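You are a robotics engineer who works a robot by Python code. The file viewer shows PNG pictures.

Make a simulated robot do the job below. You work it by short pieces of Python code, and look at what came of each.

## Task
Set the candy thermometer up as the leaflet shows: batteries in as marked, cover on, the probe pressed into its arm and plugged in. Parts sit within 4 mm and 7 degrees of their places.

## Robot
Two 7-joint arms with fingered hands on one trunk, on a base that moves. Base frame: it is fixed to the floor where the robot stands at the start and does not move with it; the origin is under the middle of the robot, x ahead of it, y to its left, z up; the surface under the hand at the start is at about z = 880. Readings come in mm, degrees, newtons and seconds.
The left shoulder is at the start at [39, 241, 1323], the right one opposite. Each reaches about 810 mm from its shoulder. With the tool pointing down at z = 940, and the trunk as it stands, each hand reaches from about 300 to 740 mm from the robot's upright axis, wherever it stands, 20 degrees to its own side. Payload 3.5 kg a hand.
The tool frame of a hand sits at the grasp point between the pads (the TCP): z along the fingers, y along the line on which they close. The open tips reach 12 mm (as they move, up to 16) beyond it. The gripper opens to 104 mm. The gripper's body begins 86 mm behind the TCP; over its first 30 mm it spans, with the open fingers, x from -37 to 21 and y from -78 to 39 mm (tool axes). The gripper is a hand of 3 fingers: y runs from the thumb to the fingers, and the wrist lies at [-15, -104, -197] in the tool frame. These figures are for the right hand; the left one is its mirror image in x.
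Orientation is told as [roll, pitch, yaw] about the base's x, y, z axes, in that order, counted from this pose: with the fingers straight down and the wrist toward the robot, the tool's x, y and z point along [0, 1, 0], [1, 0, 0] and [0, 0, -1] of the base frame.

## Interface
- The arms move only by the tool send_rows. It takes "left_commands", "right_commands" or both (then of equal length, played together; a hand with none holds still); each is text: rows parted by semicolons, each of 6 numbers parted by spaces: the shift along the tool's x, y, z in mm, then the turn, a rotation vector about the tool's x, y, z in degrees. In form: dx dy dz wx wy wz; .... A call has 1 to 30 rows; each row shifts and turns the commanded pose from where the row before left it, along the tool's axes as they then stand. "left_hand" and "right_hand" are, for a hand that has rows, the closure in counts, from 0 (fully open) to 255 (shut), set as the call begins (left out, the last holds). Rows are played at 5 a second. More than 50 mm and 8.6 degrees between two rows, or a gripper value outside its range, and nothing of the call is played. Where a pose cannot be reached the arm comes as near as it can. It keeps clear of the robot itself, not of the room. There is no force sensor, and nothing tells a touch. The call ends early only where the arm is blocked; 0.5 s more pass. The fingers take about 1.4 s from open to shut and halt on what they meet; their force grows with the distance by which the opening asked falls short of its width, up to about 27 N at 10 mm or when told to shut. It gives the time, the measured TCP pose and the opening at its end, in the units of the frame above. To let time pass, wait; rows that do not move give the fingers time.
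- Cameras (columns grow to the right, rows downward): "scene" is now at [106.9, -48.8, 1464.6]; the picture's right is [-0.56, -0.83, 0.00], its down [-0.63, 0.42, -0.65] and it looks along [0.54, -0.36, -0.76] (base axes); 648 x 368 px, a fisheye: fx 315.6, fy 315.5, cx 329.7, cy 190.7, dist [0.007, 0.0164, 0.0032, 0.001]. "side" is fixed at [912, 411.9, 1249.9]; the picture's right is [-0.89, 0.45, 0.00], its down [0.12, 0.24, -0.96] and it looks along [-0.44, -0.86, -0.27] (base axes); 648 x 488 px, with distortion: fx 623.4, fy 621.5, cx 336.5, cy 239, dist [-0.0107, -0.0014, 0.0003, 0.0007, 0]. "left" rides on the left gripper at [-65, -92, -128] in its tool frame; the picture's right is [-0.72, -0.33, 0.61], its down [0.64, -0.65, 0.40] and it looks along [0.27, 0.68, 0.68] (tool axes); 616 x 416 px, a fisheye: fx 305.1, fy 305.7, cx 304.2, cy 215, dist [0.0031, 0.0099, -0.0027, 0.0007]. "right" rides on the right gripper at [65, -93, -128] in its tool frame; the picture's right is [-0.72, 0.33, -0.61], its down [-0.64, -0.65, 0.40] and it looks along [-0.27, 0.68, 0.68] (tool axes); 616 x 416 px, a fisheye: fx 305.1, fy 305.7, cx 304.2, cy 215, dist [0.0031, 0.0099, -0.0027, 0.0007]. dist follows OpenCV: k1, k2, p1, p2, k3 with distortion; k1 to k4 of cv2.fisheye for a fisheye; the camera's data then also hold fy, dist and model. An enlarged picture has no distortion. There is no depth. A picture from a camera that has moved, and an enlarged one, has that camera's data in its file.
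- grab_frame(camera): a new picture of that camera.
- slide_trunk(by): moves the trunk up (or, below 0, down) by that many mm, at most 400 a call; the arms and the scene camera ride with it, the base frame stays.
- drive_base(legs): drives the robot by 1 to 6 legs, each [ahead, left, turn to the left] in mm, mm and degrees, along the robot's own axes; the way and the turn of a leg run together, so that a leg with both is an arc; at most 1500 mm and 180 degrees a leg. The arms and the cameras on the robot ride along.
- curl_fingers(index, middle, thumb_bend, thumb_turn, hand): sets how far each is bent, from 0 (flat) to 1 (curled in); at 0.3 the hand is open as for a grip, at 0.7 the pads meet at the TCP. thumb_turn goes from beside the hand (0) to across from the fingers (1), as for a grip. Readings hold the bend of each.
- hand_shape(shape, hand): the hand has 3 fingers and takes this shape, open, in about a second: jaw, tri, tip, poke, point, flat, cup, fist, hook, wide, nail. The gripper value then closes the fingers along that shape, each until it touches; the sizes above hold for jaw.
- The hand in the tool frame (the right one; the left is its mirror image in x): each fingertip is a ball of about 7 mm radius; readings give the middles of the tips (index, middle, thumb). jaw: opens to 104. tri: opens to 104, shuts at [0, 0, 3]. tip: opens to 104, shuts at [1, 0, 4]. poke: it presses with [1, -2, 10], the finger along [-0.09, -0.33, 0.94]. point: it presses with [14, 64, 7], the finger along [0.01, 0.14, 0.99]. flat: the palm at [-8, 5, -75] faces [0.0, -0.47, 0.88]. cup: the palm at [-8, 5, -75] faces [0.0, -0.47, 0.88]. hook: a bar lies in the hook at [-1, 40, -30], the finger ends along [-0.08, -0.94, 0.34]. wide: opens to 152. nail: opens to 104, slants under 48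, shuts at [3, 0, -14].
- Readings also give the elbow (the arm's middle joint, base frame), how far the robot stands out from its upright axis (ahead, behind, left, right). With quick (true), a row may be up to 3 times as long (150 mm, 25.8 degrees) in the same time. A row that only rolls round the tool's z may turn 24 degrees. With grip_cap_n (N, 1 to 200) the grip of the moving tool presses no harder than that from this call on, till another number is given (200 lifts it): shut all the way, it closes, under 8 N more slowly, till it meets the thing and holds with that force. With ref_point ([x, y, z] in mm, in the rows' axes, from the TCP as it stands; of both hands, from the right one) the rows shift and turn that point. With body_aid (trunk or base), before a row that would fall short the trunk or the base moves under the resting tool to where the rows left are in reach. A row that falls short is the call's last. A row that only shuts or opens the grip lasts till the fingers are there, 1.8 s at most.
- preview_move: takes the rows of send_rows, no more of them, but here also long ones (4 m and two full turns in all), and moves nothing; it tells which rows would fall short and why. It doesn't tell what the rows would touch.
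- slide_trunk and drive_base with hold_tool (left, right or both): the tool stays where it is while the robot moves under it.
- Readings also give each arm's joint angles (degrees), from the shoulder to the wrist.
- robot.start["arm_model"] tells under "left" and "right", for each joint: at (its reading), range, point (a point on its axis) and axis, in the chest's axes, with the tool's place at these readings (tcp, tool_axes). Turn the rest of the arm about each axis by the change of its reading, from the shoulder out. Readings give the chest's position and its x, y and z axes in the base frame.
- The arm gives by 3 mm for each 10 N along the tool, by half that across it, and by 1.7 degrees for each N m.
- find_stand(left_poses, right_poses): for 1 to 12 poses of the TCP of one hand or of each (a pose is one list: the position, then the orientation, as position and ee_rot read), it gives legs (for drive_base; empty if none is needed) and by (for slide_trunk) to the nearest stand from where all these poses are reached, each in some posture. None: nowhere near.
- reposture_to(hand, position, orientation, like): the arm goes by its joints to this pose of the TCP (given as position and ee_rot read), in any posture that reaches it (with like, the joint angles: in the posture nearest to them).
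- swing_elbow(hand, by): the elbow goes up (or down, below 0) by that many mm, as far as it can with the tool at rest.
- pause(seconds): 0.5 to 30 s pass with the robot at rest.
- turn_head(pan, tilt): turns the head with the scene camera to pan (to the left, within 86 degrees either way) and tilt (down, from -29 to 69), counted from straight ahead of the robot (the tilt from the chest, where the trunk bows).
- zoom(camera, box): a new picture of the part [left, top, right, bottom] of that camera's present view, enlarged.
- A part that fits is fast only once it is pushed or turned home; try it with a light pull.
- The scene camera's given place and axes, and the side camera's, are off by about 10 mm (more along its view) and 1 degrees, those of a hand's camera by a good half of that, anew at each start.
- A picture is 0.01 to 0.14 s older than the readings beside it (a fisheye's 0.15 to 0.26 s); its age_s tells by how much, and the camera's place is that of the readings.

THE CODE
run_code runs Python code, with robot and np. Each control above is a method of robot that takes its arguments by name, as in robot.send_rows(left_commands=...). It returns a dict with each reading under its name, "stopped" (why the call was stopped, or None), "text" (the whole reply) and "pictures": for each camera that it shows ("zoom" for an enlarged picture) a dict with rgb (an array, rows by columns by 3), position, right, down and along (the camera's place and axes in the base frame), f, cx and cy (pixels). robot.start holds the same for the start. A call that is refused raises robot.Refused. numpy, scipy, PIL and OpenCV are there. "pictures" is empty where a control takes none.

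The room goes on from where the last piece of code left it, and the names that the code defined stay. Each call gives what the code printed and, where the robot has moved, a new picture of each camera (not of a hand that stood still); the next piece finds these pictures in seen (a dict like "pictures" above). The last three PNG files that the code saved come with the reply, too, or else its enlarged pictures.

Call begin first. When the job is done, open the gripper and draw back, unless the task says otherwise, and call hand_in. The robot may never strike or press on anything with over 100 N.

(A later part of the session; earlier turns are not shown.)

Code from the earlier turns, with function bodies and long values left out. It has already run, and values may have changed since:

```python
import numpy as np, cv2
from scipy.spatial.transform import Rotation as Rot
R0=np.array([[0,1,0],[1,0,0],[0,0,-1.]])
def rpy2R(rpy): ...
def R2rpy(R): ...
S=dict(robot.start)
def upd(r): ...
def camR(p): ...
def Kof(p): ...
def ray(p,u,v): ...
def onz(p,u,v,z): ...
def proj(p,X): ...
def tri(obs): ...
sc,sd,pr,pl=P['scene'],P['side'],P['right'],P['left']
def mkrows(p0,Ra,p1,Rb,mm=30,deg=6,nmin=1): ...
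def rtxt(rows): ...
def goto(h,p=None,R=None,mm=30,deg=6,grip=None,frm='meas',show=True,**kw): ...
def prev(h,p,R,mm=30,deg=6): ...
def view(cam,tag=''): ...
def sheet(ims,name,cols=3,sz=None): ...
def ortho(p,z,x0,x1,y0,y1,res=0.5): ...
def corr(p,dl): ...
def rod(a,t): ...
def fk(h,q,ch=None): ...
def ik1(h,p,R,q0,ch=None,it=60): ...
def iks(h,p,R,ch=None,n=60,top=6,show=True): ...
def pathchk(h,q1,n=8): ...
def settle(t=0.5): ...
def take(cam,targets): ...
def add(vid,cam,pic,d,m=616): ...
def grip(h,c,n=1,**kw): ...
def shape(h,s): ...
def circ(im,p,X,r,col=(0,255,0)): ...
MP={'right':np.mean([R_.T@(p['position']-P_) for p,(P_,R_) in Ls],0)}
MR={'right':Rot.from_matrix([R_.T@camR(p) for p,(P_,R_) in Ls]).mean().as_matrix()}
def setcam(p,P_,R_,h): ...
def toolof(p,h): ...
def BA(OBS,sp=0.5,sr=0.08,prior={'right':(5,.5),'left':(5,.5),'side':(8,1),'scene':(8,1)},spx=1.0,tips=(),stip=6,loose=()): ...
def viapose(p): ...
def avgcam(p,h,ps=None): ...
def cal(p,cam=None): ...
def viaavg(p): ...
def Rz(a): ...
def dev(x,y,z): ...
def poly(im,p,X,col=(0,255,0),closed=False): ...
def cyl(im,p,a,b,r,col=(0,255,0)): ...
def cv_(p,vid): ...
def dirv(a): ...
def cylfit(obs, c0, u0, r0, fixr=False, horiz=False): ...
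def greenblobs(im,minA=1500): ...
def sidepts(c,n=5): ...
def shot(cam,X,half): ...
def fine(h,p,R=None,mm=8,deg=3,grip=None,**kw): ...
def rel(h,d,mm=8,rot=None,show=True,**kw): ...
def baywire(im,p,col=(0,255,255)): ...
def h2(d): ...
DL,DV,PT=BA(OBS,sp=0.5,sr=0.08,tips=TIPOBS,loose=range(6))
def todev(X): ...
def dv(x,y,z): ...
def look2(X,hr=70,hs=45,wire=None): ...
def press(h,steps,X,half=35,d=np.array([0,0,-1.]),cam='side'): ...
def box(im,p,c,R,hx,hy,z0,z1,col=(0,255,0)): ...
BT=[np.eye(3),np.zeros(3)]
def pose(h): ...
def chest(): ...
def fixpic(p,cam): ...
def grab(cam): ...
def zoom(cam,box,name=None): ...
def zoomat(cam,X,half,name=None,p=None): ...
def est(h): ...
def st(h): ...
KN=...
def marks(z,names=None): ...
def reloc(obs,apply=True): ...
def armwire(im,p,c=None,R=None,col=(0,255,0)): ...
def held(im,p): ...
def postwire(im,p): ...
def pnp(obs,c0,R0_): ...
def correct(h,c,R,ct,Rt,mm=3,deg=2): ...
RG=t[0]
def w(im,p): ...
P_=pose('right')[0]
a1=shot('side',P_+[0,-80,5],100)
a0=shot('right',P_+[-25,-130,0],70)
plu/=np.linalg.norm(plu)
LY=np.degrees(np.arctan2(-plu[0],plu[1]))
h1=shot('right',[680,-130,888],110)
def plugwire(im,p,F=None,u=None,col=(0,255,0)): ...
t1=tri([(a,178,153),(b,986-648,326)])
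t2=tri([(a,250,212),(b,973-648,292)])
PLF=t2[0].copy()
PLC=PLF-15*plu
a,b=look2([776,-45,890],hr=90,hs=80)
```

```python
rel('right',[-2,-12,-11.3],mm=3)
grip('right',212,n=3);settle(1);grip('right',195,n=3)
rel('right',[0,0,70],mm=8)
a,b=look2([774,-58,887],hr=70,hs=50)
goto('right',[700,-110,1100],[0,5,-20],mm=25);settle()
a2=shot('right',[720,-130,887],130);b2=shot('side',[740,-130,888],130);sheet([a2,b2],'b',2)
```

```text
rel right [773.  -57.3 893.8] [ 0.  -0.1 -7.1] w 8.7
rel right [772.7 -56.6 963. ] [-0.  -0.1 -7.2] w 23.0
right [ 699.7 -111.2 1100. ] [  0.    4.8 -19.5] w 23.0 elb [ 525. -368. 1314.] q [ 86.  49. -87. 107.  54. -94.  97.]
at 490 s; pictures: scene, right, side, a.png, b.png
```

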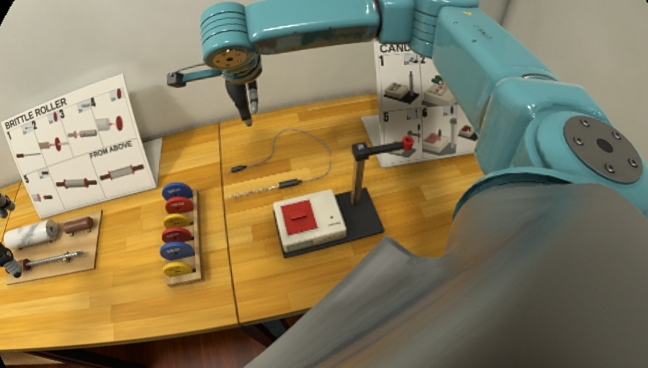

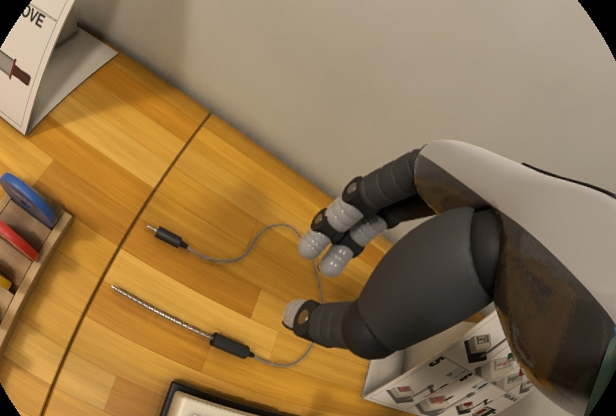

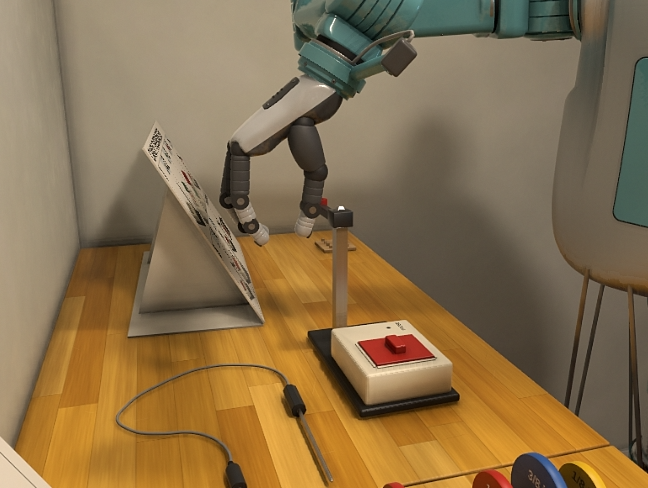

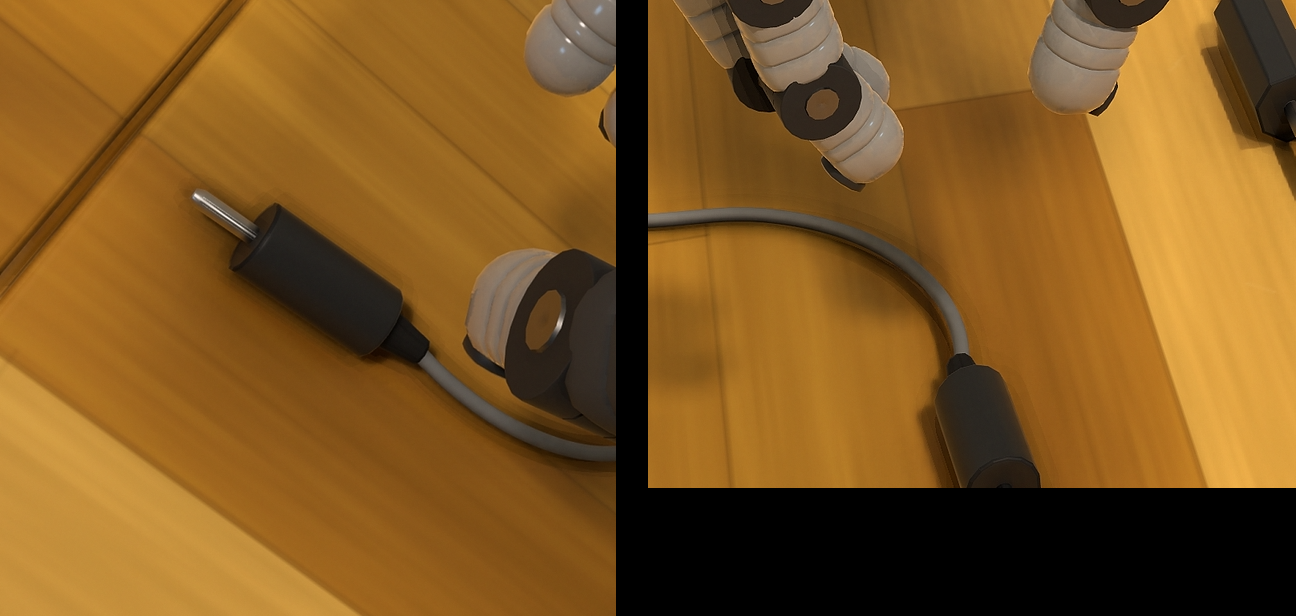

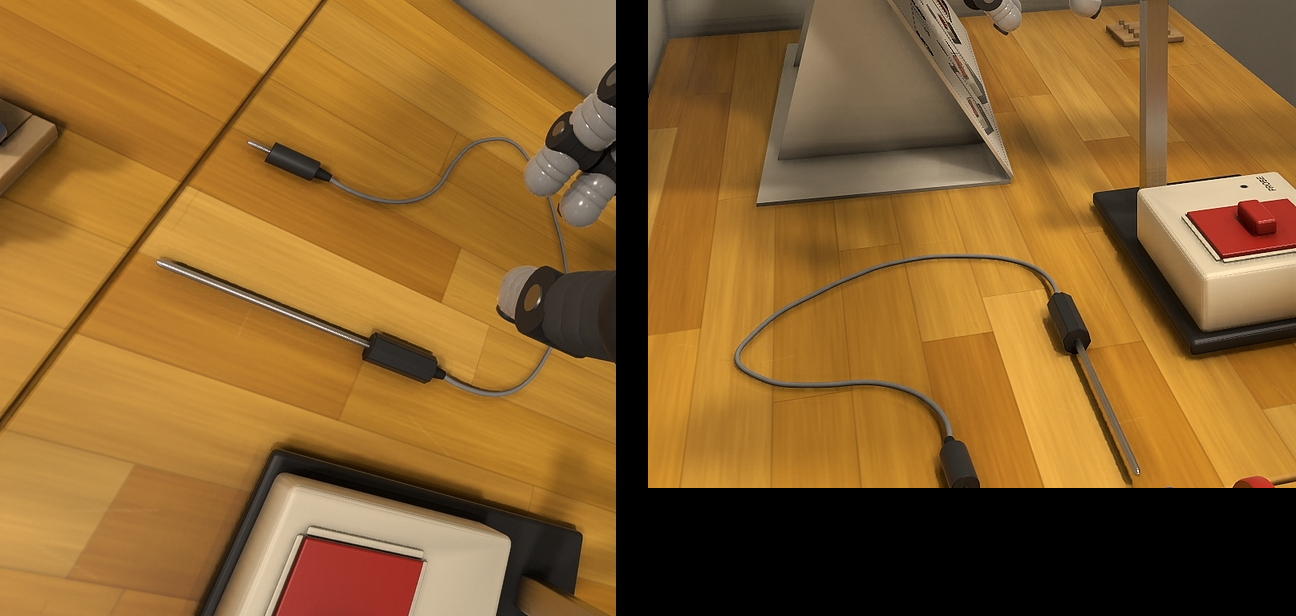

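```python
cab=[(1056,293),(1047,278),(1025,265),(990,258),(950,256),(905,261),(860,273),(810,296),(770,322),(742,345),(737,360),(748,374),(780,384),(830,384),(870,382),(905,388),(935,405),(948,424),(949,437)]
C3=np.array([onz(b2,u-648,v,883) for u,v in cab]);print('cable',np.linalg.norm(np.diff(C3,axis=0),axis=1).sum())
TIP=tri([(a2,157,262),(b2,1138-648,473)]);PF=tri([(a2,369,344),(b2,1078-648,342)]);print(TIP,PF,todev(PF[0]))
TIP=TIP[0];PF=PF[0];pu=(TIP-PF)/np.linalg.norm(TIP-PF);PY=np.degrees(np.arctan2(-pu[0],pu[1]));print(PY)
LT=onz(a,195,195,887);LR=onz(a,424,357,887);PLF=onz(a,252,237,887);plu=(LT-LR)/np.linalg.norm(LT-LR);LY=np.degrees(np.arctan2(-plu[0],plu[1]));print(LT,PLF,LR,LY,onz(a2,247,143,887))
def Rx(a): return Rot.from_euler('x',a,degrees=True).as_matrix()
def Ry(a): return Rot.from_euler('y',a,degrees=True).as_matrix()
def chs(bx,by,th,dz):
    pit=3-0.03*dz+(0.0001*dz*dz if dz<0 else 0);return np.array([bx,by,0])+Rz(th)@[20-0.2*dz,0,1323+dz],Rz(th)@Ry(pit)
def Rring(th,tilt=0):
    z=dirv(th);x=np.array([0,0,-1.]);R=np.c_[x,np.cross(z,x),z];return R@Ry(tilt)
for stand in[(120,-40,-10,-50),(130,-32,-5,-50)]:
    ch=chs(*stand);print('=====',stand)
    iks('left',PLF-20*plu,Rz(LY)@Rx(42)@R0,ch,n=30,top=3)
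    iks('left',KN['sock']+[0,0,20],Rz(LY)@Rx(-48)@R0,ch,n=30,top=3)
    iks('right',PF-22*pu,[0,0,PY],ch,n=30,top=3)
    iks('right',RG+[0,0,160],Rring(30),ch,n=30,top=3)
    iks('right',RG+[0,0,25],Rring(30),ch,n=30,top=3)
```

```text
cable 443.79627413288364
(array([696. , -11.9, 886.9]), [1.3, 1.3]) (array([ 675. , -134.5,  886.6]), [0.1, 0.1]) [121.1  23.5 -42.6]
-9.72835077555588
[774.2 -26.6 887. ] [772.5 -39.4 887. ] [768.1 -80.5 887. ] -6.48182659493129 [772.3 -26.4 887. ]
===== (120, -40, -10, -50)
left [770.2 -59.3 887. ] [42.   0.  -6.5] 0
left [ 523.6 -198.7  949.2] [-48.    0.   -6.5] 3
   m20 [  77   21 -112  112   -1  -53  152] elb [ 495  223 1172] wr [ 438  -31 1070]
   m0 [ -2 -23 -19 112   6 -62  26] elb [185  64 996] wr [ 438  -31 1070]
right [ 671.3 -156.2  886.5] [ 0.   0.  -9.7] 8
   m13 [  97    0 -134   75   55  -45  104] elb [ 428 -319 1262] wr [ 566 -153 1084]
   m13 [  97    0 -134   75 -125   45  -76] elb [ 428 -319 1263] wr [ 566 -153 1084]
   m4 [  58   10  -72   75 -160   72 -115] elb [ 368 -351 1100] wr [ 566 -153 1084]
right [ 540.7 -364.3 1225.2] [-90.   0. 120.] 16
   m39 [ 31  71 -18 105 -23  57  15] elb [ 148 -576 1187] wr [ 422 -553 1240]
   m39 [ 67  81 -65 105  -4  54  -2] elb [ 144 -587 1249] wr [ 422 -553 1240]
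   m36 [ 27  41  11 105 -57  79  42] elb [ 203 -503 1074] wr [ 422 -553 1240]
right [ 540.7 -364.3 1090.2] [-90.   0. 120.] 17
   m48 [ 17  60 -18  96 -29  63   0] elb [ 143 -548 1121] wr [ 422 -553 1105]
   m48 [ 35  71 -48  96  -9  58 -16] elb [ 153 -573 1180] wr [ 422 -553 1106]
   m20 [ 18  22  21  96 -71  95  26] elb [ 195 -421 1009] wr [ 422 -553 1105]
===== (130, -32, -5, -50)
left [770.2 -59.3 887. ] [42.   0.  -6.5] 0
left [ 523.6 -198.7  949.2] [-48.    0.   -6.5] 4
   m21 [  77   14 -113  108    1  -51  151] elb [ 486  225 1172] wr [ 438  -31 1070]
   m0 [ -1 -23 -25 108   5 -60  28] elb [189  75 997] wr [ 438  -31 1070]
right [ 671.3 -156.2  886.5] [ 0.   0.  -9.7] 10
   m37 [ 50  16 -61  86  14 -78  61] elb [ 372 -355 1071] wr [ 566 -153 1084]
   m23 [  84   19 -111   86 -141   62  -85] elb [ 438 -372 1204] wr [ 566 -153 1084]
   m12 [  99    9 -135   86   49  -49  111] elb [ 457 -329 1272] wr [ 566 -153 1084]
right [ 540.7 -364.3 1225.2] [-90.   0. 120.] 14
   m35 [ 76  93 -78 109   3  56  -8] elb [ 145 -579 1273] wr [ 422 -553 1240]
   m35 [ 19  98 -26 109  13  57 -16] elb [ 151 -577 1305] wr [ 422 -553 1240]
   m35 [ -1  70  17 109 -26  61  18] elb [ 151 -562 1171] wr [ 422 -553 1241]
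right [ 540.7 -364.3 1090.2] [-90.   0. 120.] 16
   m44 [ -2  52   9 100 -39  70   7] elb [ 145 -517 1089] wr [ 422 -553 1105]
   m44 [ 15  82 -34 100   1  59 -26] elb [ 166 -574 1217] wr [ 422 -553 1105]
   m18 [  10   25   29  100  113  -95 -154] elb [ 197 -419 1007] wr [ 422 -554 1105]
at 490 s; pictures: none, as the robot has not moved
```

```python
goto('right',[620,-150,1260],[0,0,-10],mm=30)
r=upd(robot.drive_base(legs=[[0,0,-31.5],[7,-42,0]]));print(S['robot x, y, heading'],S['stands out']);st('right');st('left')
r=upd(robot.slide_trunk(by=-60));print(chest(),S['trunk travel left (down, up)']);st('right');st('left')
r=upd(robot.turn_head(pan=-8,tilt=48))
for roll in(20,30,40): iks('left',PLF-21*plu,Rz(LY)@Rx(roll)@R0,n=25,top=3)
```

```text
right [ 620.3 -151.8 1260.1] [  0.   -0.1 -10.1] w 23.0 elb [ 496. -418. 1383.] q [ 105.   60.  -78.  129.   72. -108.   92.]
[135.8, -74.8, -11.3] [525.0, 240.0, 458.0, 551.0]
right [ 488.9 -425.  1259.9] [ -0.1   0.  -41.1] w 23.0 elb [ 242. -589. 1386.] q [ 105.   60.  -78.  128.   72. -108.   92.]
left [ 601.8  -10.3 1229.7] [  0.    0.  -10.7] w 103.4 elb [ 498.  246. 1264.] q [  72.   32.  -46.  122.   50. -115.   62.]
(array([ 160.1,  -79.1, 1279.8]), array([[ 1. ,  0.2,  0.1],
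       [-0.2,  1. , -0. ],
       [-0.1, -0. ,  1. ]])) [-373.0, 381.0]
right [ 488.2 -425.8 1201. ] [  0.    0.  -41.1] w 23.0 elb [ 258. -592. 1299.] q [  96.   58.  -65.  131.   70. -115.   91.]
left [ 602.1  -11.  1170.4] [  0.   -0.1 -10.7] w 103.4 elb [ 509.  249. 1206.] q [  74.   33.  -47.  125.   52. -115.   65.]
left [770.1 -60.3 887. ] [20.   0.  -6.5] 7
   m13 [  90    0 -134   54 -116   54 -103] elb [ 515   78 1236] wr [ 660 -101 1077]
   m3 [  65    7  -76   54 -161   73 -127] elb [ 489  112 1135] wr [ 660 -101 1077]
   m2 [  94   -4 -145   54   73  -49   79] elb [ 512   60 1251] wr [ 660 -102 1077]
left [770.1 -60.3 887. ] [30.   0.  -6.5] 6
   m15 [  85   -6 -132   43 -118   62 -112] elb [ 501   48 1211] wr [ 657 -133 1065]
   m10 [  52  -10  -34   43  154   74 -149] elb [ 441   42 1097] wr [ 657 -134 1065]
   m1 [  67   -1  -81   43 -163   75 -129] elb [ 484   73 1143] wr [ 656 -133 1065]
left [770.1 -60.3 887. ] [40.   0.  -6.5] 5
   m8 [  77  -15 -132   23 -120   66 -124] elb [ 467    5 1173] wr [ 653 -163 1048]
   m4 [  58  -19  -28   23  139   70 -145] elb [ 443    1 1132] wr [ 653 -163 1048]
   m0 [  68  -13  -87   23 -164   72 -132] elb [ 462   13 1152] wr [ 653 -163 1048]
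at 497 s; pictures: scene, right, left, side
```

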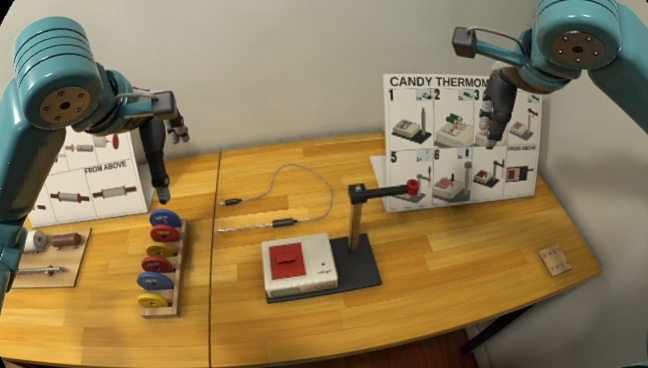

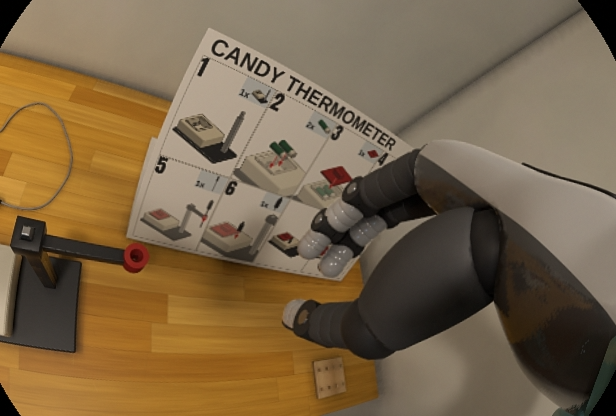

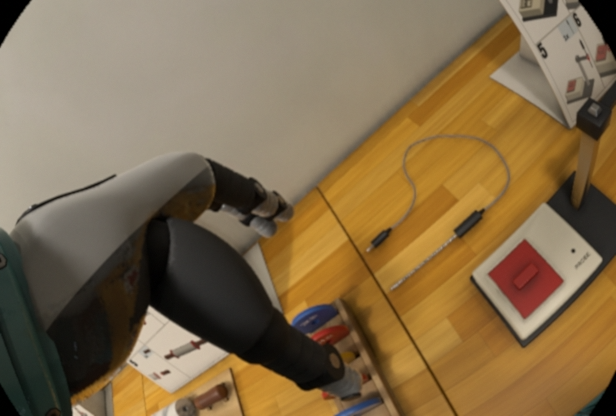

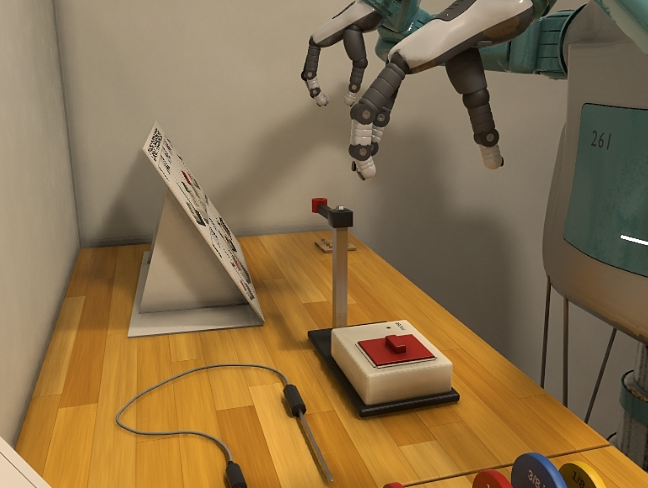

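```python
import inspect
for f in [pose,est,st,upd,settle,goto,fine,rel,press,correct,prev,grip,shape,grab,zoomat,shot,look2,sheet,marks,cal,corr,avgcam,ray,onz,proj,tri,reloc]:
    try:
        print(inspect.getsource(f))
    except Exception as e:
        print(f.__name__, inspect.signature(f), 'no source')
print(KN)
print(BT)
print(DL)
```

```text
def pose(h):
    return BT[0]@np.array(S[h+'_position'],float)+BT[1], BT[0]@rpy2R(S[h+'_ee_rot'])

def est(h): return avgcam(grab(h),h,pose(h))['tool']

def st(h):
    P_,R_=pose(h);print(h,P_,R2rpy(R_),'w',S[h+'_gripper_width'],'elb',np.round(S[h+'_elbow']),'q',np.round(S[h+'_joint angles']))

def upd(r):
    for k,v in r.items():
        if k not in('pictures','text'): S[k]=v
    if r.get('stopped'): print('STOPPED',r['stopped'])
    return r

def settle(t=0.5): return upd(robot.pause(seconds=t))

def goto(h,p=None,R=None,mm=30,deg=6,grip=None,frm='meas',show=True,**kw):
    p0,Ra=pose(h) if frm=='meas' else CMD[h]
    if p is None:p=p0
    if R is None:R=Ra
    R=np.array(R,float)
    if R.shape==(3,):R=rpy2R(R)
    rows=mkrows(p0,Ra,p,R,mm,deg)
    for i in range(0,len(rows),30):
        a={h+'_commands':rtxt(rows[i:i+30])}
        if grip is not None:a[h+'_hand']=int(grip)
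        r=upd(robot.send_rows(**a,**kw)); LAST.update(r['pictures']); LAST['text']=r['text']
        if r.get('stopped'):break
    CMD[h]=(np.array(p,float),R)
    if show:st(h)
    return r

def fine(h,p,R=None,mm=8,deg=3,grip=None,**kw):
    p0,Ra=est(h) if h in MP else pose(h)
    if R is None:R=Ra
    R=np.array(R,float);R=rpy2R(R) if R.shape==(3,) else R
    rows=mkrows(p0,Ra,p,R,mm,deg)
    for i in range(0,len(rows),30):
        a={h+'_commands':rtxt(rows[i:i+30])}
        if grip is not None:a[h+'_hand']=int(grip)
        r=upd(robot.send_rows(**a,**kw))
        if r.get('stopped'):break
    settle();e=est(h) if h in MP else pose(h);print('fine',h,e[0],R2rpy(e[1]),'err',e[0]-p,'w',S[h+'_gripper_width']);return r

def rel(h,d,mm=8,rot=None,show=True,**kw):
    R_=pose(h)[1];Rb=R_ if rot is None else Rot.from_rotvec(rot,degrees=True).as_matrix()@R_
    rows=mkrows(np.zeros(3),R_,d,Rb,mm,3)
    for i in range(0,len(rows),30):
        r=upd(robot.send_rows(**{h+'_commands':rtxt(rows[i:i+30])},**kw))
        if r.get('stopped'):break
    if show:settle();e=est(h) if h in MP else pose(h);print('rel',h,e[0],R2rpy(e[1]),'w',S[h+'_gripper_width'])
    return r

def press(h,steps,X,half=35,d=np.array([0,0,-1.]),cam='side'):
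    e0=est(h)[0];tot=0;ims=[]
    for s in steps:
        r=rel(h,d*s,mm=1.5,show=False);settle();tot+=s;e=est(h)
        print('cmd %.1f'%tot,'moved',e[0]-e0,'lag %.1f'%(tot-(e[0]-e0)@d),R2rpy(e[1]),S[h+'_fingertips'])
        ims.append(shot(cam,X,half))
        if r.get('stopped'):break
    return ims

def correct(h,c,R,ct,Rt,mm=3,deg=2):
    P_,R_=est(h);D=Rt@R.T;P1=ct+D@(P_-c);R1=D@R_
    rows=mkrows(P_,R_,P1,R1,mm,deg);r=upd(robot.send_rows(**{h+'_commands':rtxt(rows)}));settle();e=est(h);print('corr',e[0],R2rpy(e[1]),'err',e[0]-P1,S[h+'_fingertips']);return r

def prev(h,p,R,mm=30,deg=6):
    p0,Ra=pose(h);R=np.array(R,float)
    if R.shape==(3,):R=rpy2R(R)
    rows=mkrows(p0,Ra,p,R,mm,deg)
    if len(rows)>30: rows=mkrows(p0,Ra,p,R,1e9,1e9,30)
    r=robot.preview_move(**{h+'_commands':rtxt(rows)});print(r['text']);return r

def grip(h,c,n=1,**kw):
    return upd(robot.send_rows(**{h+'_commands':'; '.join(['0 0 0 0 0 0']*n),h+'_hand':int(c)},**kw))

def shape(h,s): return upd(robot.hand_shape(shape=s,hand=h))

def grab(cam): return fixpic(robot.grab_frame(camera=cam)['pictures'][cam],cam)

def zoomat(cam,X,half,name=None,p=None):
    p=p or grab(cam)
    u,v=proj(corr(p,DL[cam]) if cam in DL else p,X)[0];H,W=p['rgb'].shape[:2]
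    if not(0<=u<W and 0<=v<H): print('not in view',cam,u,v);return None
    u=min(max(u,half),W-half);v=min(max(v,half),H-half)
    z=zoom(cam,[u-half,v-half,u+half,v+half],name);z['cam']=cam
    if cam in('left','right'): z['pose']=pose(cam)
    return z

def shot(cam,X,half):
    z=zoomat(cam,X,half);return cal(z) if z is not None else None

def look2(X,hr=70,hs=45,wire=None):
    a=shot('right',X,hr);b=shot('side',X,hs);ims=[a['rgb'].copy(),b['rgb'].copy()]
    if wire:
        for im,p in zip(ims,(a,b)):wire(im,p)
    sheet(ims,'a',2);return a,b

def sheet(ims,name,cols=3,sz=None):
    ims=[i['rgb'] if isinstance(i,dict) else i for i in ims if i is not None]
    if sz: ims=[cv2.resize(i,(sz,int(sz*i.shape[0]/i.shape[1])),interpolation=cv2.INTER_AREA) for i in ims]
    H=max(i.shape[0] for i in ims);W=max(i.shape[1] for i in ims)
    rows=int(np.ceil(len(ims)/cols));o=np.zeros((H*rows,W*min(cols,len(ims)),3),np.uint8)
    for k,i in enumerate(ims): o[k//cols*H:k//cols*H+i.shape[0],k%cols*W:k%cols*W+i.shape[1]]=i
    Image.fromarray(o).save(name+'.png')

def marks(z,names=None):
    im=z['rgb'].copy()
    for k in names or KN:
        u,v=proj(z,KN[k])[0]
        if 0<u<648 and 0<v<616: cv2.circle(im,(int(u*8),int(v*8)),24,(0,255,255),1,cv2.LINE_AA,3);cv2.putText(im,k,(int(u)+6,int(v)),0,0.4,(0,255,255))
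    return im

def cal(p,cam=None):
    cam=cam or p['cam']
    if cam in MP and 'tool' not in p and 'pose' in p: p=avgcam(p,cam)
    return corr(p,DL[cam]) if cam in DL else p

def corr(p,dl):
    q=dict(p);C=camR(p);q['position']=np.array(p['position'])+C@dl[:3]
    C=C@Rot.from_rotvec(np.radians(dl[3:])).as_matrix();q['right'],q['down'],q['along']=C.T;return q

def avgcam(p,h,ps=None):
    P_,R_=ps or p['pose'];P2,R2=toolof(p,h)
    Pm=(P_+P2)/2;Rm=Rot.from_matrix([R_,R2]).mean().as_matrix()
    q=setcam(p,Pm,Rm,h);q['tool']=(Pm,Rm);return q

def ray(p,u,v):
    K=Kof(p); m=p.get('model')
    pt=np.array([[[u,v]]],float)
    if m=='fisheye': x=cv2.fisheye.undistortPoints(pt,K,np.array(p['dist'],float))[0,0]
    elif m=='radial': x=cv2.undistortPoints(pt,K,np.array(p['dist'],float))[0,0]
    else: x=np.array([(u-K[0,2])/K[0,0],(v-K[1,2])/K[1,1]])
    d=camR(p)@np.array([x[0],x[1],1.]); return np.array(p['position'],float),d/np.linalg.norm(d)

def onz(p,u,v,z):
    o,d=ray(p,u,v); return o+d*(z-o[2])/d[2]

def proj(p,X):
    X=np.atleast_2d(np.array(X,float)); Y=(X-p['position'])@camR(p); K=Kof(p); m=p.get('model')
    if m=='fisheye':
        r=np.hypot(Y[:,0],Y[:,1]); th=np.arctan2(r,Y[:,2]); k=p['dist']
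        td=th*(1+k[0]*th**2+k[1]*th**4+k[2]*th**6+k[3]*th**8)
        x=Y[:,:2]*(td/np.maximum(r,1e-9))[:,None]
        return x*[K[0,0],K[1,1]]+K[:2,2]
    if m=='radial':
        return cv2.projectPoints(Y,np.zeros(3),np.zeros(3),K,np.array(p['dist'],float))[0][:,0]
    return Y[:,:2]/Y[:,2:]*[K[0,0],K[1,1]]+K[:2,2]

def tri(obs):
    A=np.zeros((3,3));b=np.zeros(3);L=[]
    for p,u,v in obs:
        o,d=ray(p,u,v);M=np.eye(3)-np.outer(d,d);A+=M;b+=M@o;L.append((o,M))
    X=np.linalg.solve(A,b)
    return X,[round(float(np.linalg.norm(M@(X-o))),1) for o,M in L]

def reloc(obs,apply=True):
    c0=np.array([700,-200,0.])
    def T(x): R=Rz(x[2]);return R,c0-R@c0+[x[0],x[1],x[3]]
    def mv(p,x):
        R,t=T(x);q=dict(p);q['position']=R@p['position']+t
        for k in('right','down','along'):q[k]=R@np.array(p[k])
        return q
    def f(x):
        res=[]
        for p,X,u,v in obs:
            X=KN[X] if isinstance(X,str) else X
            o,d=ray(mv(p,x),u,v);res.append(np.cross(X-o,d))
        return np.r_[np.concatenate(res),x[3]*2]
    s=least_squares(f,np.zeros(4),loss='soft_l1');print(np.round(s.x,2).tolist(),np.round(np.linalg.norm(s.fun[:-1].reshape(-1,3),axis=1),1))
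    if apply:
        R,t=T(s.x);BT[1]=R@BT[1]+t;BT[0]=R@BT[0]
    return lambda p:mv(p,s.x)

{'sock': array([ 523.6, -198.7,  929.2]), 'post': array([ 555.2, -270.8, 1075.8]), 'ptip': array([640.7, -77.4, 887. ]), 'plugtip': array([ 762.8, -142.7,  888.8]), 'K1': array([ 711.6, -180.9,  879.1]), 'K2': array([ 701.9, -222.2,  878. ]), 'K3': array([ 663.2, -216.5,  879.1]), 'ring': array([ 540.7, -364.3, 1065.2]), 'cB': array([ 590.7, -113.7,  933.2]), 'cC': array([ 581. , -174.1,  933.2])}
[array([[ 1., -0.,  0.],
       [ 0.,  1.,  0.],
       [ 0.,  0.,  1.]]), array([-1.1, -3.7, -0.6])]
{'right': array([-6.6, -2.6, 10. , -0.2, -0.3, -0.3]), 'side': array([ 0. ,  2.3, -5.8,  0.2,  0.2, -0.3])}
at 497 s; pictures: none, as the robot has not moved
```

```python
pr=cal(grab('right'));pl=grab('left');ps=cal(grab('side'));pc=grab('scene')
sheet([marks(pr),marks(pl),marks(ps),marks(pc)],'a',2)
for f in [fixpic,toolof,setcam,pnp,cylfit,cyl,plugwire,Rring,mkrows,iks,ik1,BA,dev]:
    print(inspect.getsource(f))
print(MP,MR)
```

```text
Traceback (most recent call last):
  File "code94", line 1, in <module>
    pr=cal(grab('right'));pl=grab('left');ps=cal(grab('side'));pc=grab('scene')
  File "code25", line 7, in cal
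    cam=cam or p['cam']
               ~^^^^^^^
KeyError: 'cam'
at 497 s; pictures: none, as the robot has not moved
```

```python
pr=cal(grab('right'),'right');pl=grab('left');ps=cal(grab('side'),'side');pc=grab('scene')
sheet([marks(pr),marks(pl),marks(ps),marks(pc)],'a',2)
print(MP,MR)
```

```text
{'right': array([  65.1,  -93. , -127.9])} {'right': array([[-0.7, -0.6, -0.3],
       [ 0.3, -0.7,  0.7],
       [-0.6,  0.4,  0.7]])}
at 497 s; pictures: a.png
```

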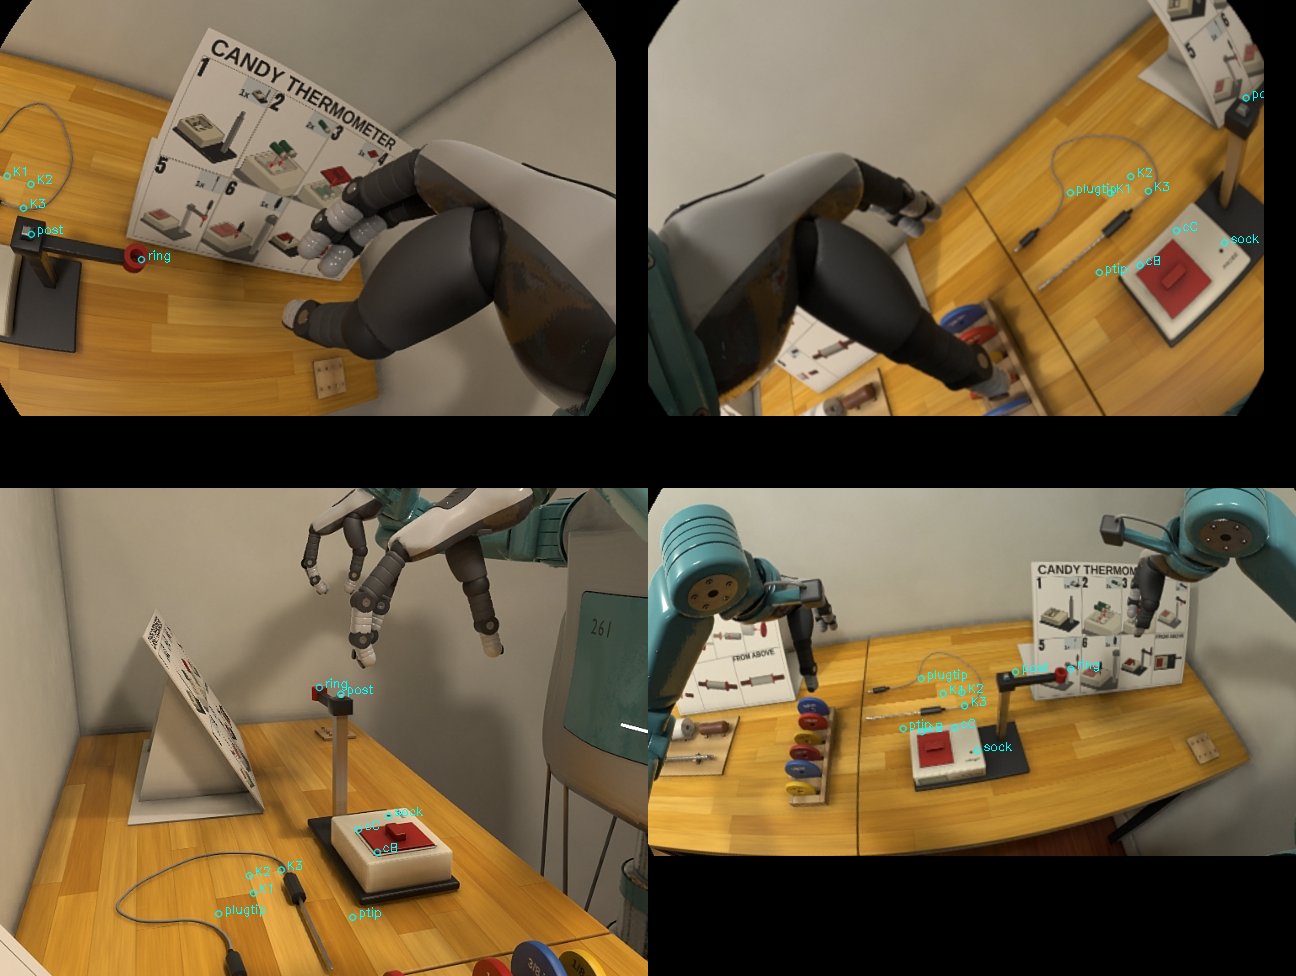

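```python
z1=zoom('scene',[385,145,465,215]);z2=zoom('scene',[455,140,545,215])
a=shot('right',KN['ring'],50);b=shot('right',KN['post'],50)
sheet([z1,z2],'a',2);sheet([marks(a),marks(b)],'b',2);print(a['rgb'].shape,z1['rgb'].shape)
```

```text
(616, 616, 3) (648, 648, 3)
at 497 s; pictures: a.png, b.png
```

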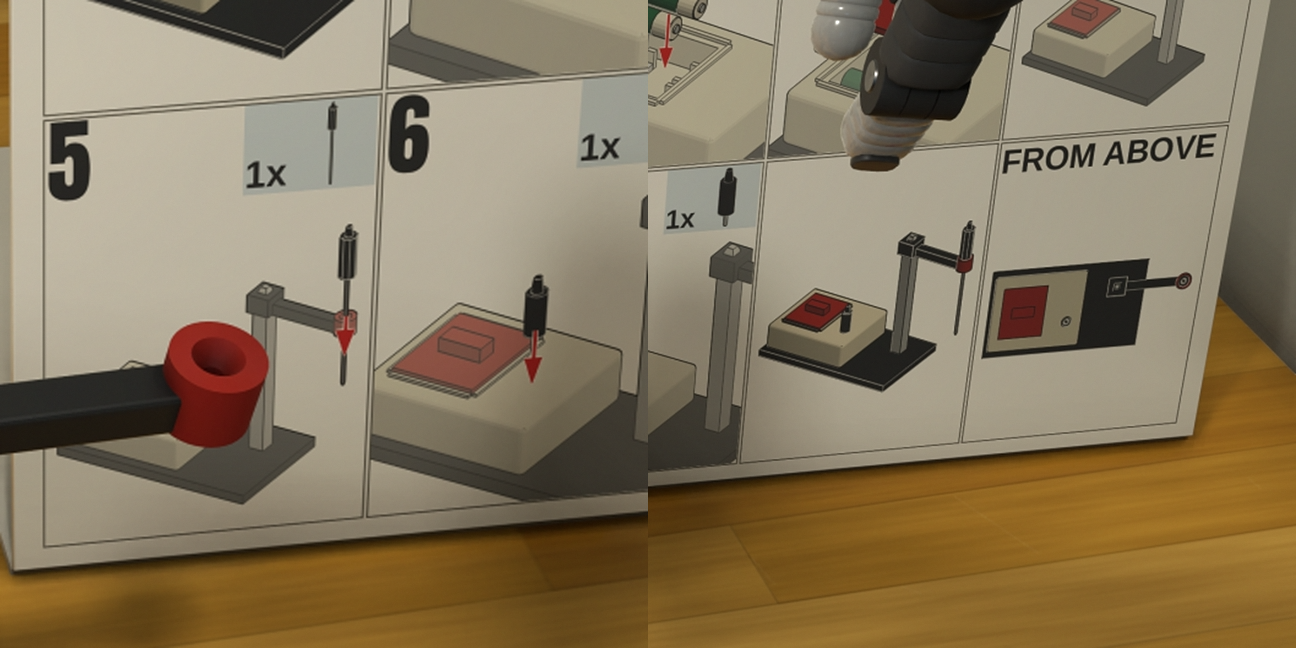

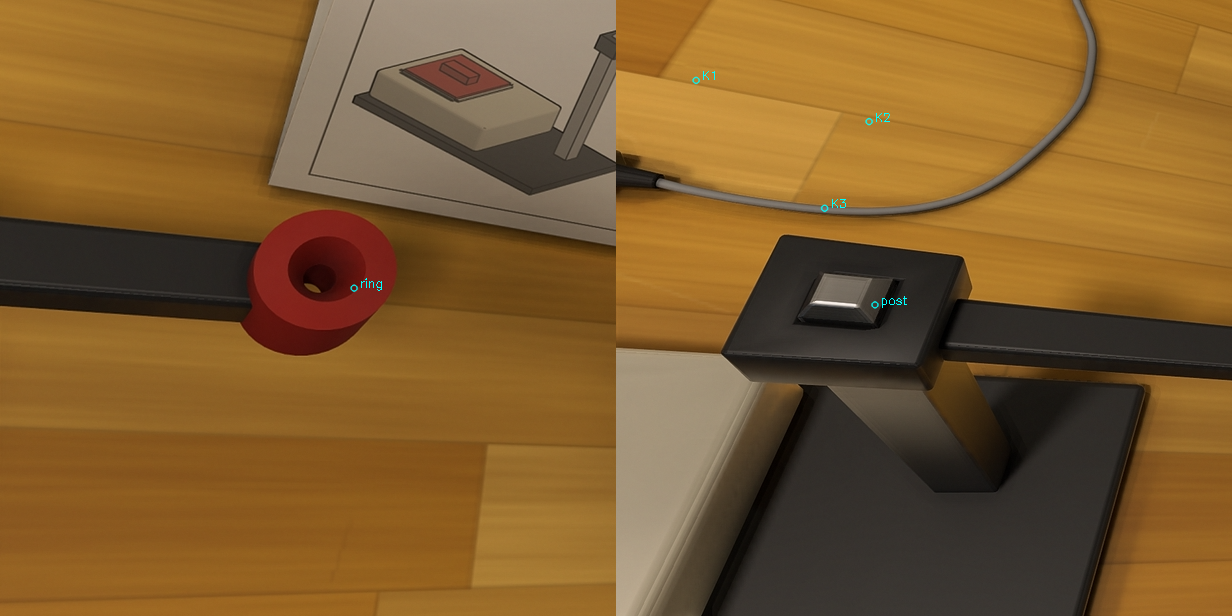

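```python
m=reloc([(a,'ring',326,267),(b,'post',224,289),(b,'K1',45,78),(b,'K2',222,112),(b,'K3',178,199)])
print(BT)
a=shot('right',KN['ring'],50);b=shot('right',KN['post'],50)
c=shot('side',KN['ring'],45);d=shot('side',KN['sock'],60)
sheet([marks(a),marks(b),marks(c),marks(d)],'a',2)
```

```text
[-1.72, -7.53, -1.09, -0.04] [0.8 0.3 1.7 0.7 1. ]
[array([[ 1.,  0.,  0.],
       [-0.,  1.,  0.],
       [ 0.,  0.,  1.]]), array([ 1. ,  2. , -0.6])]
at 497 s; pictures: a.png
```

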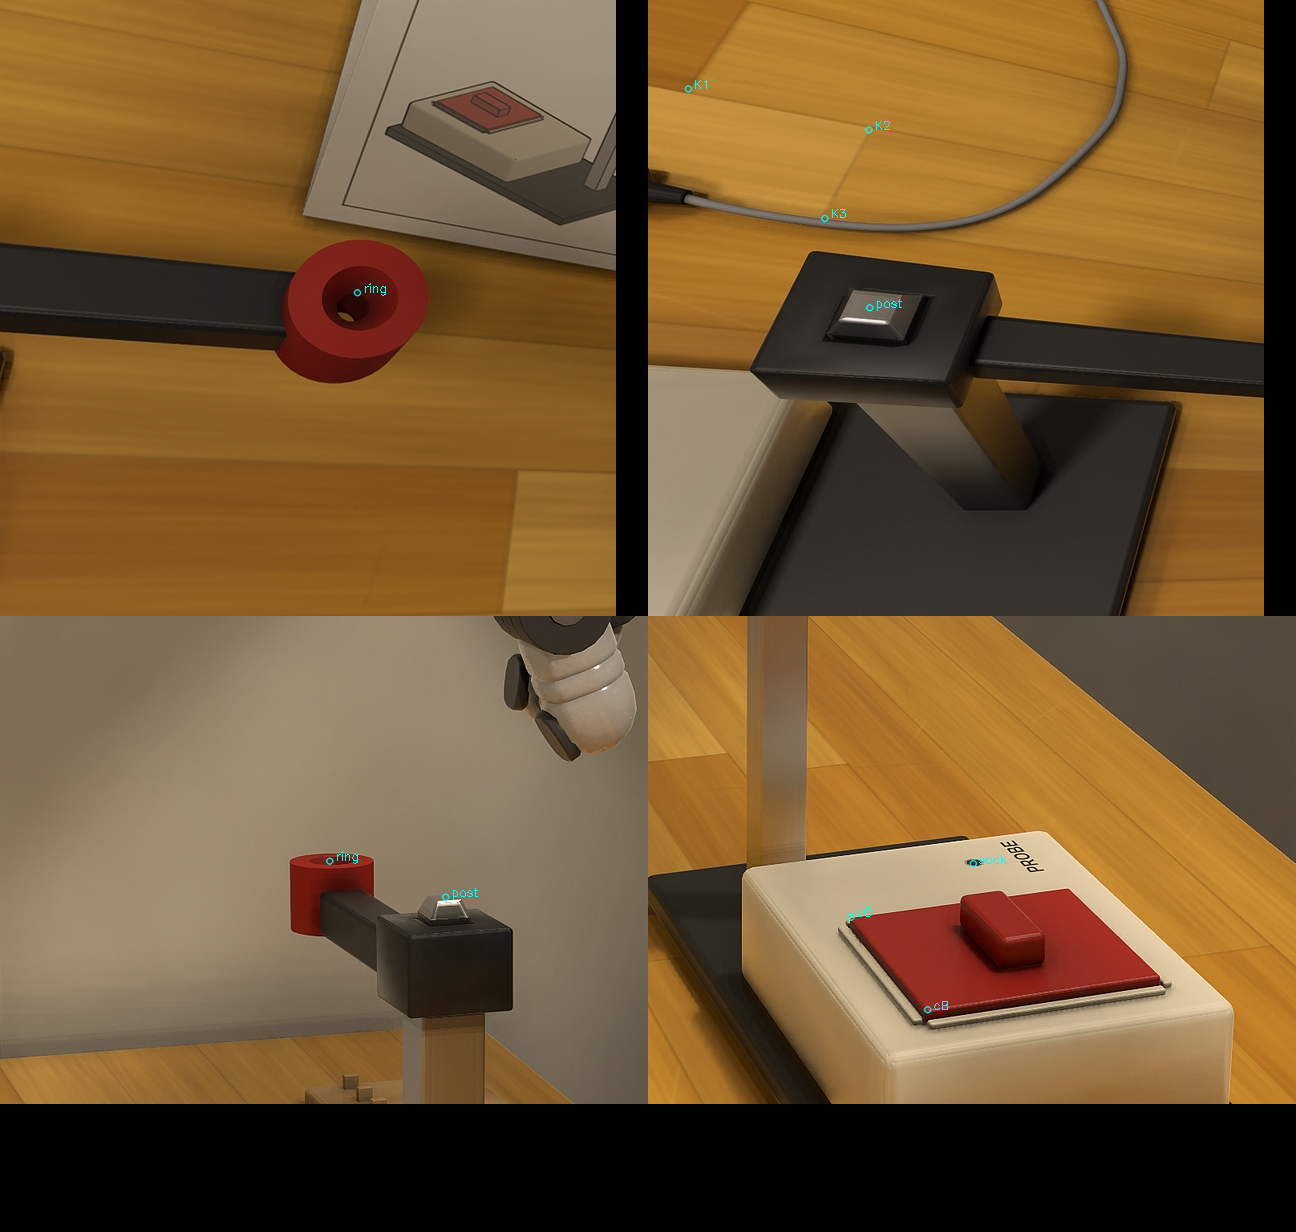

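```python
M_=np.diag([-1,1,1.])
MP['left']=M_@MP['right'];MR['left']=np.c_[-M_@MR['right'][:,0],M_@MR['right'][:,1],M_@MR['right'][:,2]]
shape('left','tip');grip('left',150);settle()
p=grab('left');print(toolof(p,'left')[0]-pose('left')[0],Rot.from_matrix(toolof(p,'left')[1]@pose('left')[1].T).as_rotvec(degrees=True))
print(S['left_fingertips'],S['left_gripper_width'])
L1a=shot('left',KN['sock']+[20,40,0],60);L1b=shot('left',KN['K2'],60);L1c=shot('left',KN['post'],50);L1d=shot('left',pose('left')[0],70)
sheet([marks(z) for z in(L1a,L1b,L1c,L1d)],'a',2)
```

```text
[-0.9 -0.1 -0.5] [-0.1 -0.   0. ]
[[-0.5, 28.4, 3.9], [9.6, -4.1, -47.6], [0.0, -29.1, 3.2]] 42.1
at 501 s; pictures: scene, left, side, a.png
```

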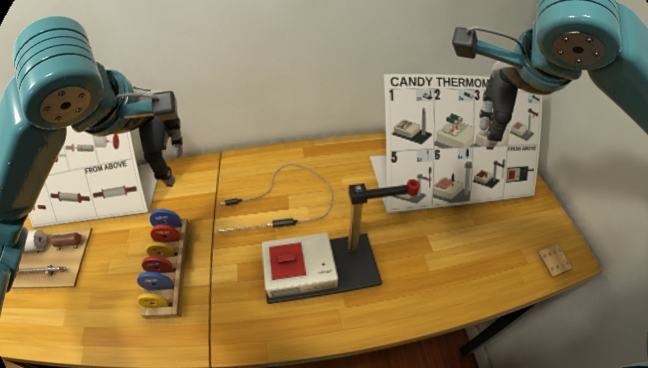

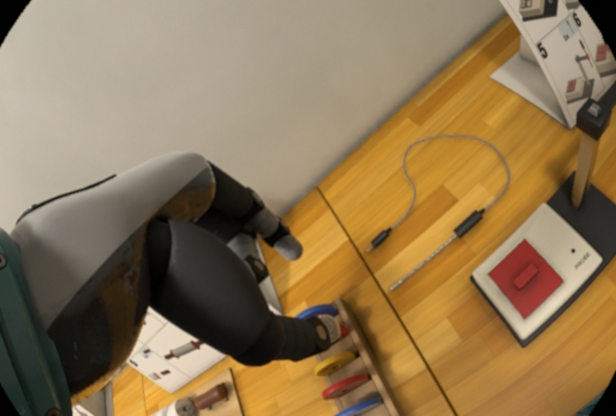

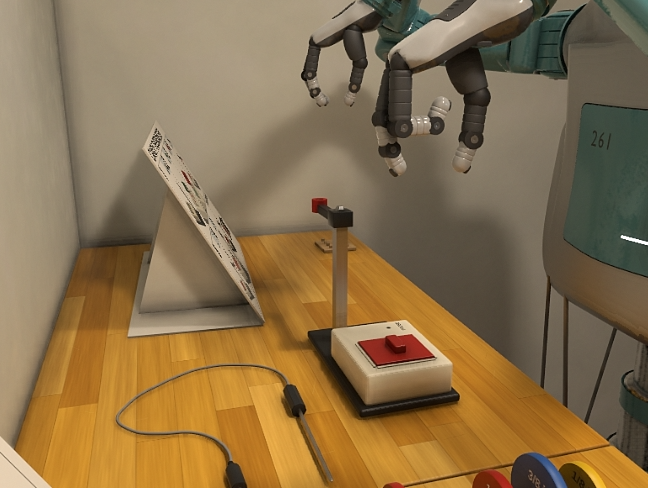

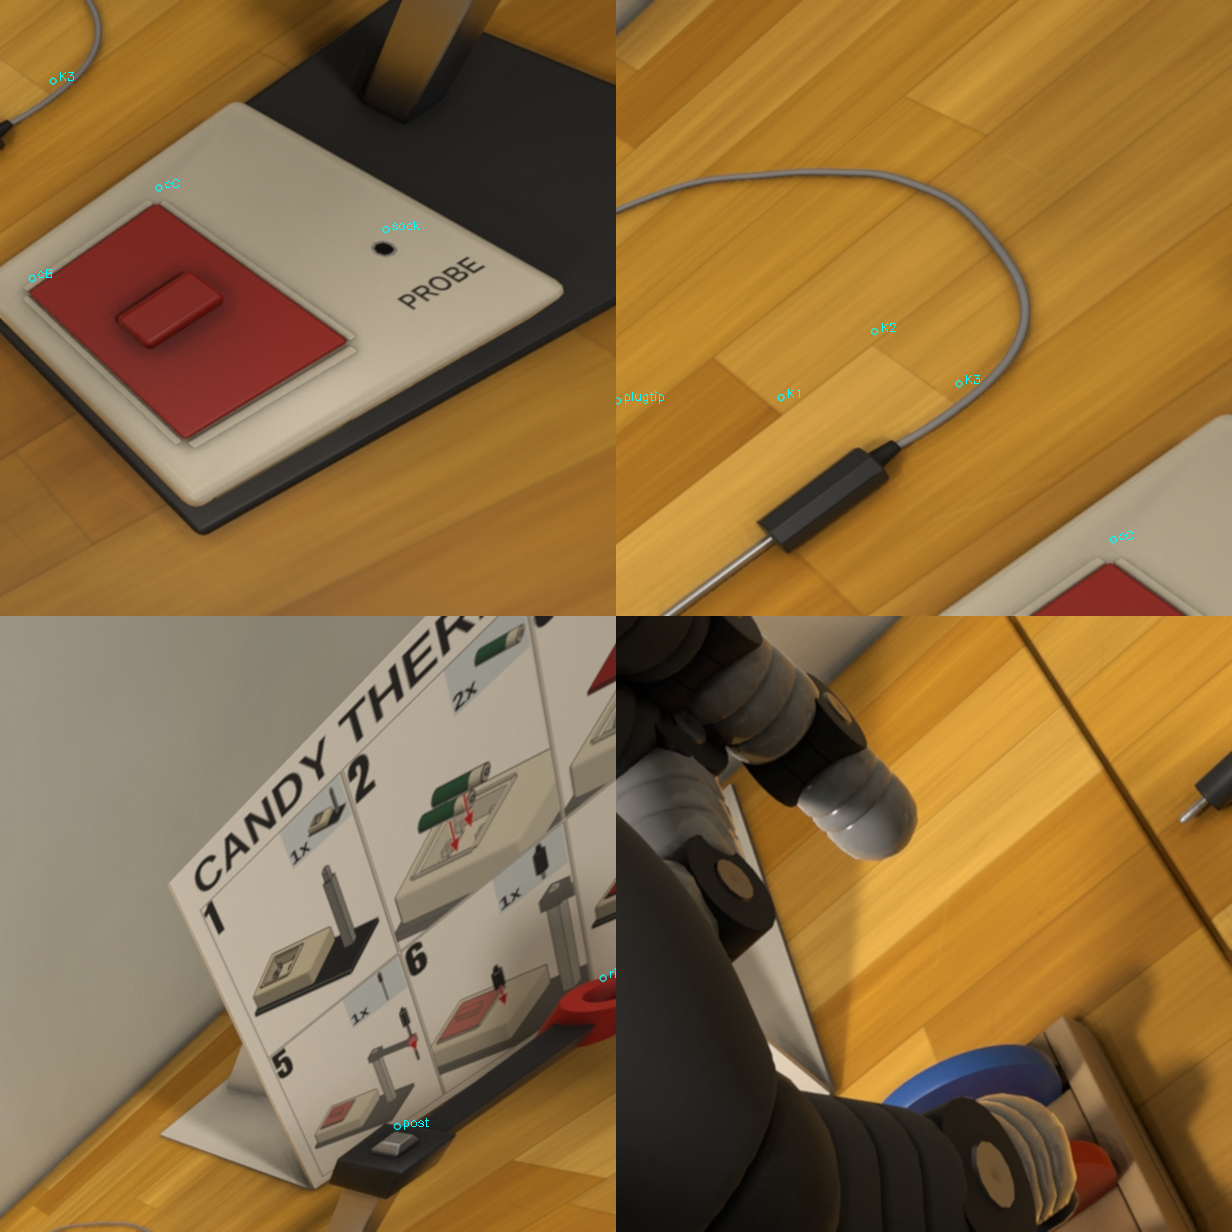

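```python
LO=[(1,L1a,'sock',384,249),(1,L1a,'cC',157,205),(1,L1a,'cB',29,292),(1,L1b,'K1',167,414),(1,L1b,'K2',258,346),(1,L1b,'K3',339,404),(1,L1b,'cC',494,563),(1,L1c,'post',396,524),(1,L1c,'ring',601,376)]
RLg=Rz(LY)@Rx(27)@R0
print(plu,LY,R2rpy(RLg))
GP=PLF-20*plu;GP[2]=893
prev('left',GP+[-25,-10,110],RLg)
iks('left',GP,RLg)
iks('left',GP+[-25,-10,110],RLg);st('left')
```

```text
[0.1 1.  0. ] -6.48182659493129 [27.   0.  -6.5]
every row is in reach
left fingertips at the last pose, as now bent (base frame): [[773.0, -67.0, 999.0], [740.0, -79.0, 1049.0], [716.0, -61.0, 1000.0]]
left [770.2 -59.3 893. ] [27.   0.  -6.5] 15
   m25 [  82    2 -114   51   47  -68   67] elb [ 513   82 1199] wr [ 658 -123 1076]
   m24 [ 58   1 -59  51   0 -79  43] elb [ 474   84 1112] wr [ 658 -123 1075]
   m15 [  88   -2 -132   51 -118   62 -108] elb [ 514   64 1226] wr [ 658 -123 1075]
   m14 [ 49  -9 -29  51 -27 -75  28] elb [ 438   50 1084] wr [ 658 -123 1076]
   m5 [  50   -6  -35   51  159   76 -149] elb [ 446   59 1088] wr [ 658 -123 1075]
   m2 [  67    4  -79   51 -162   77 -127] elb [ 494   94 1142] wr [ 658 -123 1075]
left [ 745.2  -69.3 1003. ] [27.   0.  -6.5] 17
   m30 [  92   10 -105   72   48  -85   66] elb [ 530  117 1257] wr [ 633 -133 1185]
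   m23 [  85   11  -94   72 -141   90 -119] elb [ 527  123 1227] wr [ 633 -133 1185]
   m16 [ 59   2 -49  72  -3 -99  33] elb [ 481   92 1119] wr [ 633 -133 1185]
   m10 [ 48 -13 -22  72 -33 -93  13] elb [ 429   31 1086] wr [ 633 -133 1185]
   m9 [ 110   -2 -138   72   76  -64   77] elb [ 513   68 1339] wr [ 633 -133 1185]
   m4 [ 112   -4 -143   72 -100   61 -102] elb [ 508   58 1348] wr [ 633 -133 1185]
left [ 604.9  -17.2 1170.9] [  0.    0.  -11.8] w 42.1 elb [ 509.  249. 1206.] q [  74.   33.  -47.  125.   52. -115.   65.]
at 501 s; pictures: scene, side
```

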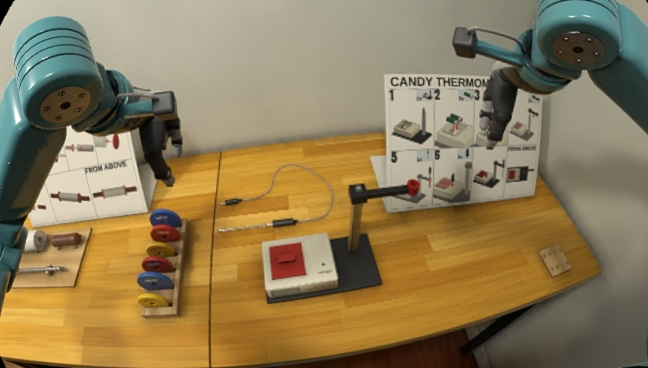

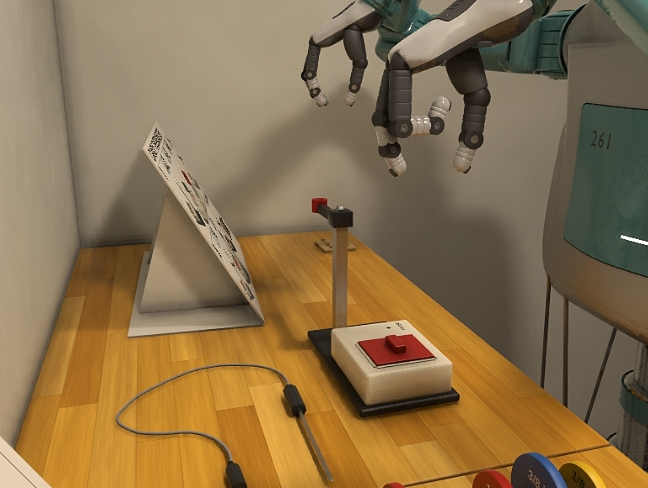

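```python
goto('left',GP+[-25,-10,110],RLg,mm=20,deg=4);settle();st('left')
L2a=shot('left',KN['cB'],70);L2b=shot('left',KN['K2'],80);L2c=shot('left',PLF,50);L2d=shot('left',TIP,60)
ims=[]
for z in(L2a,L2b,L2c,L2d):
    if z is None: continue
    im=marks(z,['sock','K1','K2','K3','cB','cC']);ims.append(im)
sheet(ims,'a',2)
```

```text
left [ 745.4  -69.1 1002.4] [27.2 -0.1 -6.3] w 42.3 elb [ 520.  123. 1204.] q [ 79.  11. -84.  72.  31. -94.  56.]
left [ 745.2  -68.9 1002.4] [27.1 -0.1 -6.3] w 42.3 elb [ 522.  125. 1198.] q [ 79.  11. -84.  72.  31. -94.  56.]
not in view left 606.7425732730767 418.8738019082116
at 504 s; pictures: scene, left, side, a.png
```

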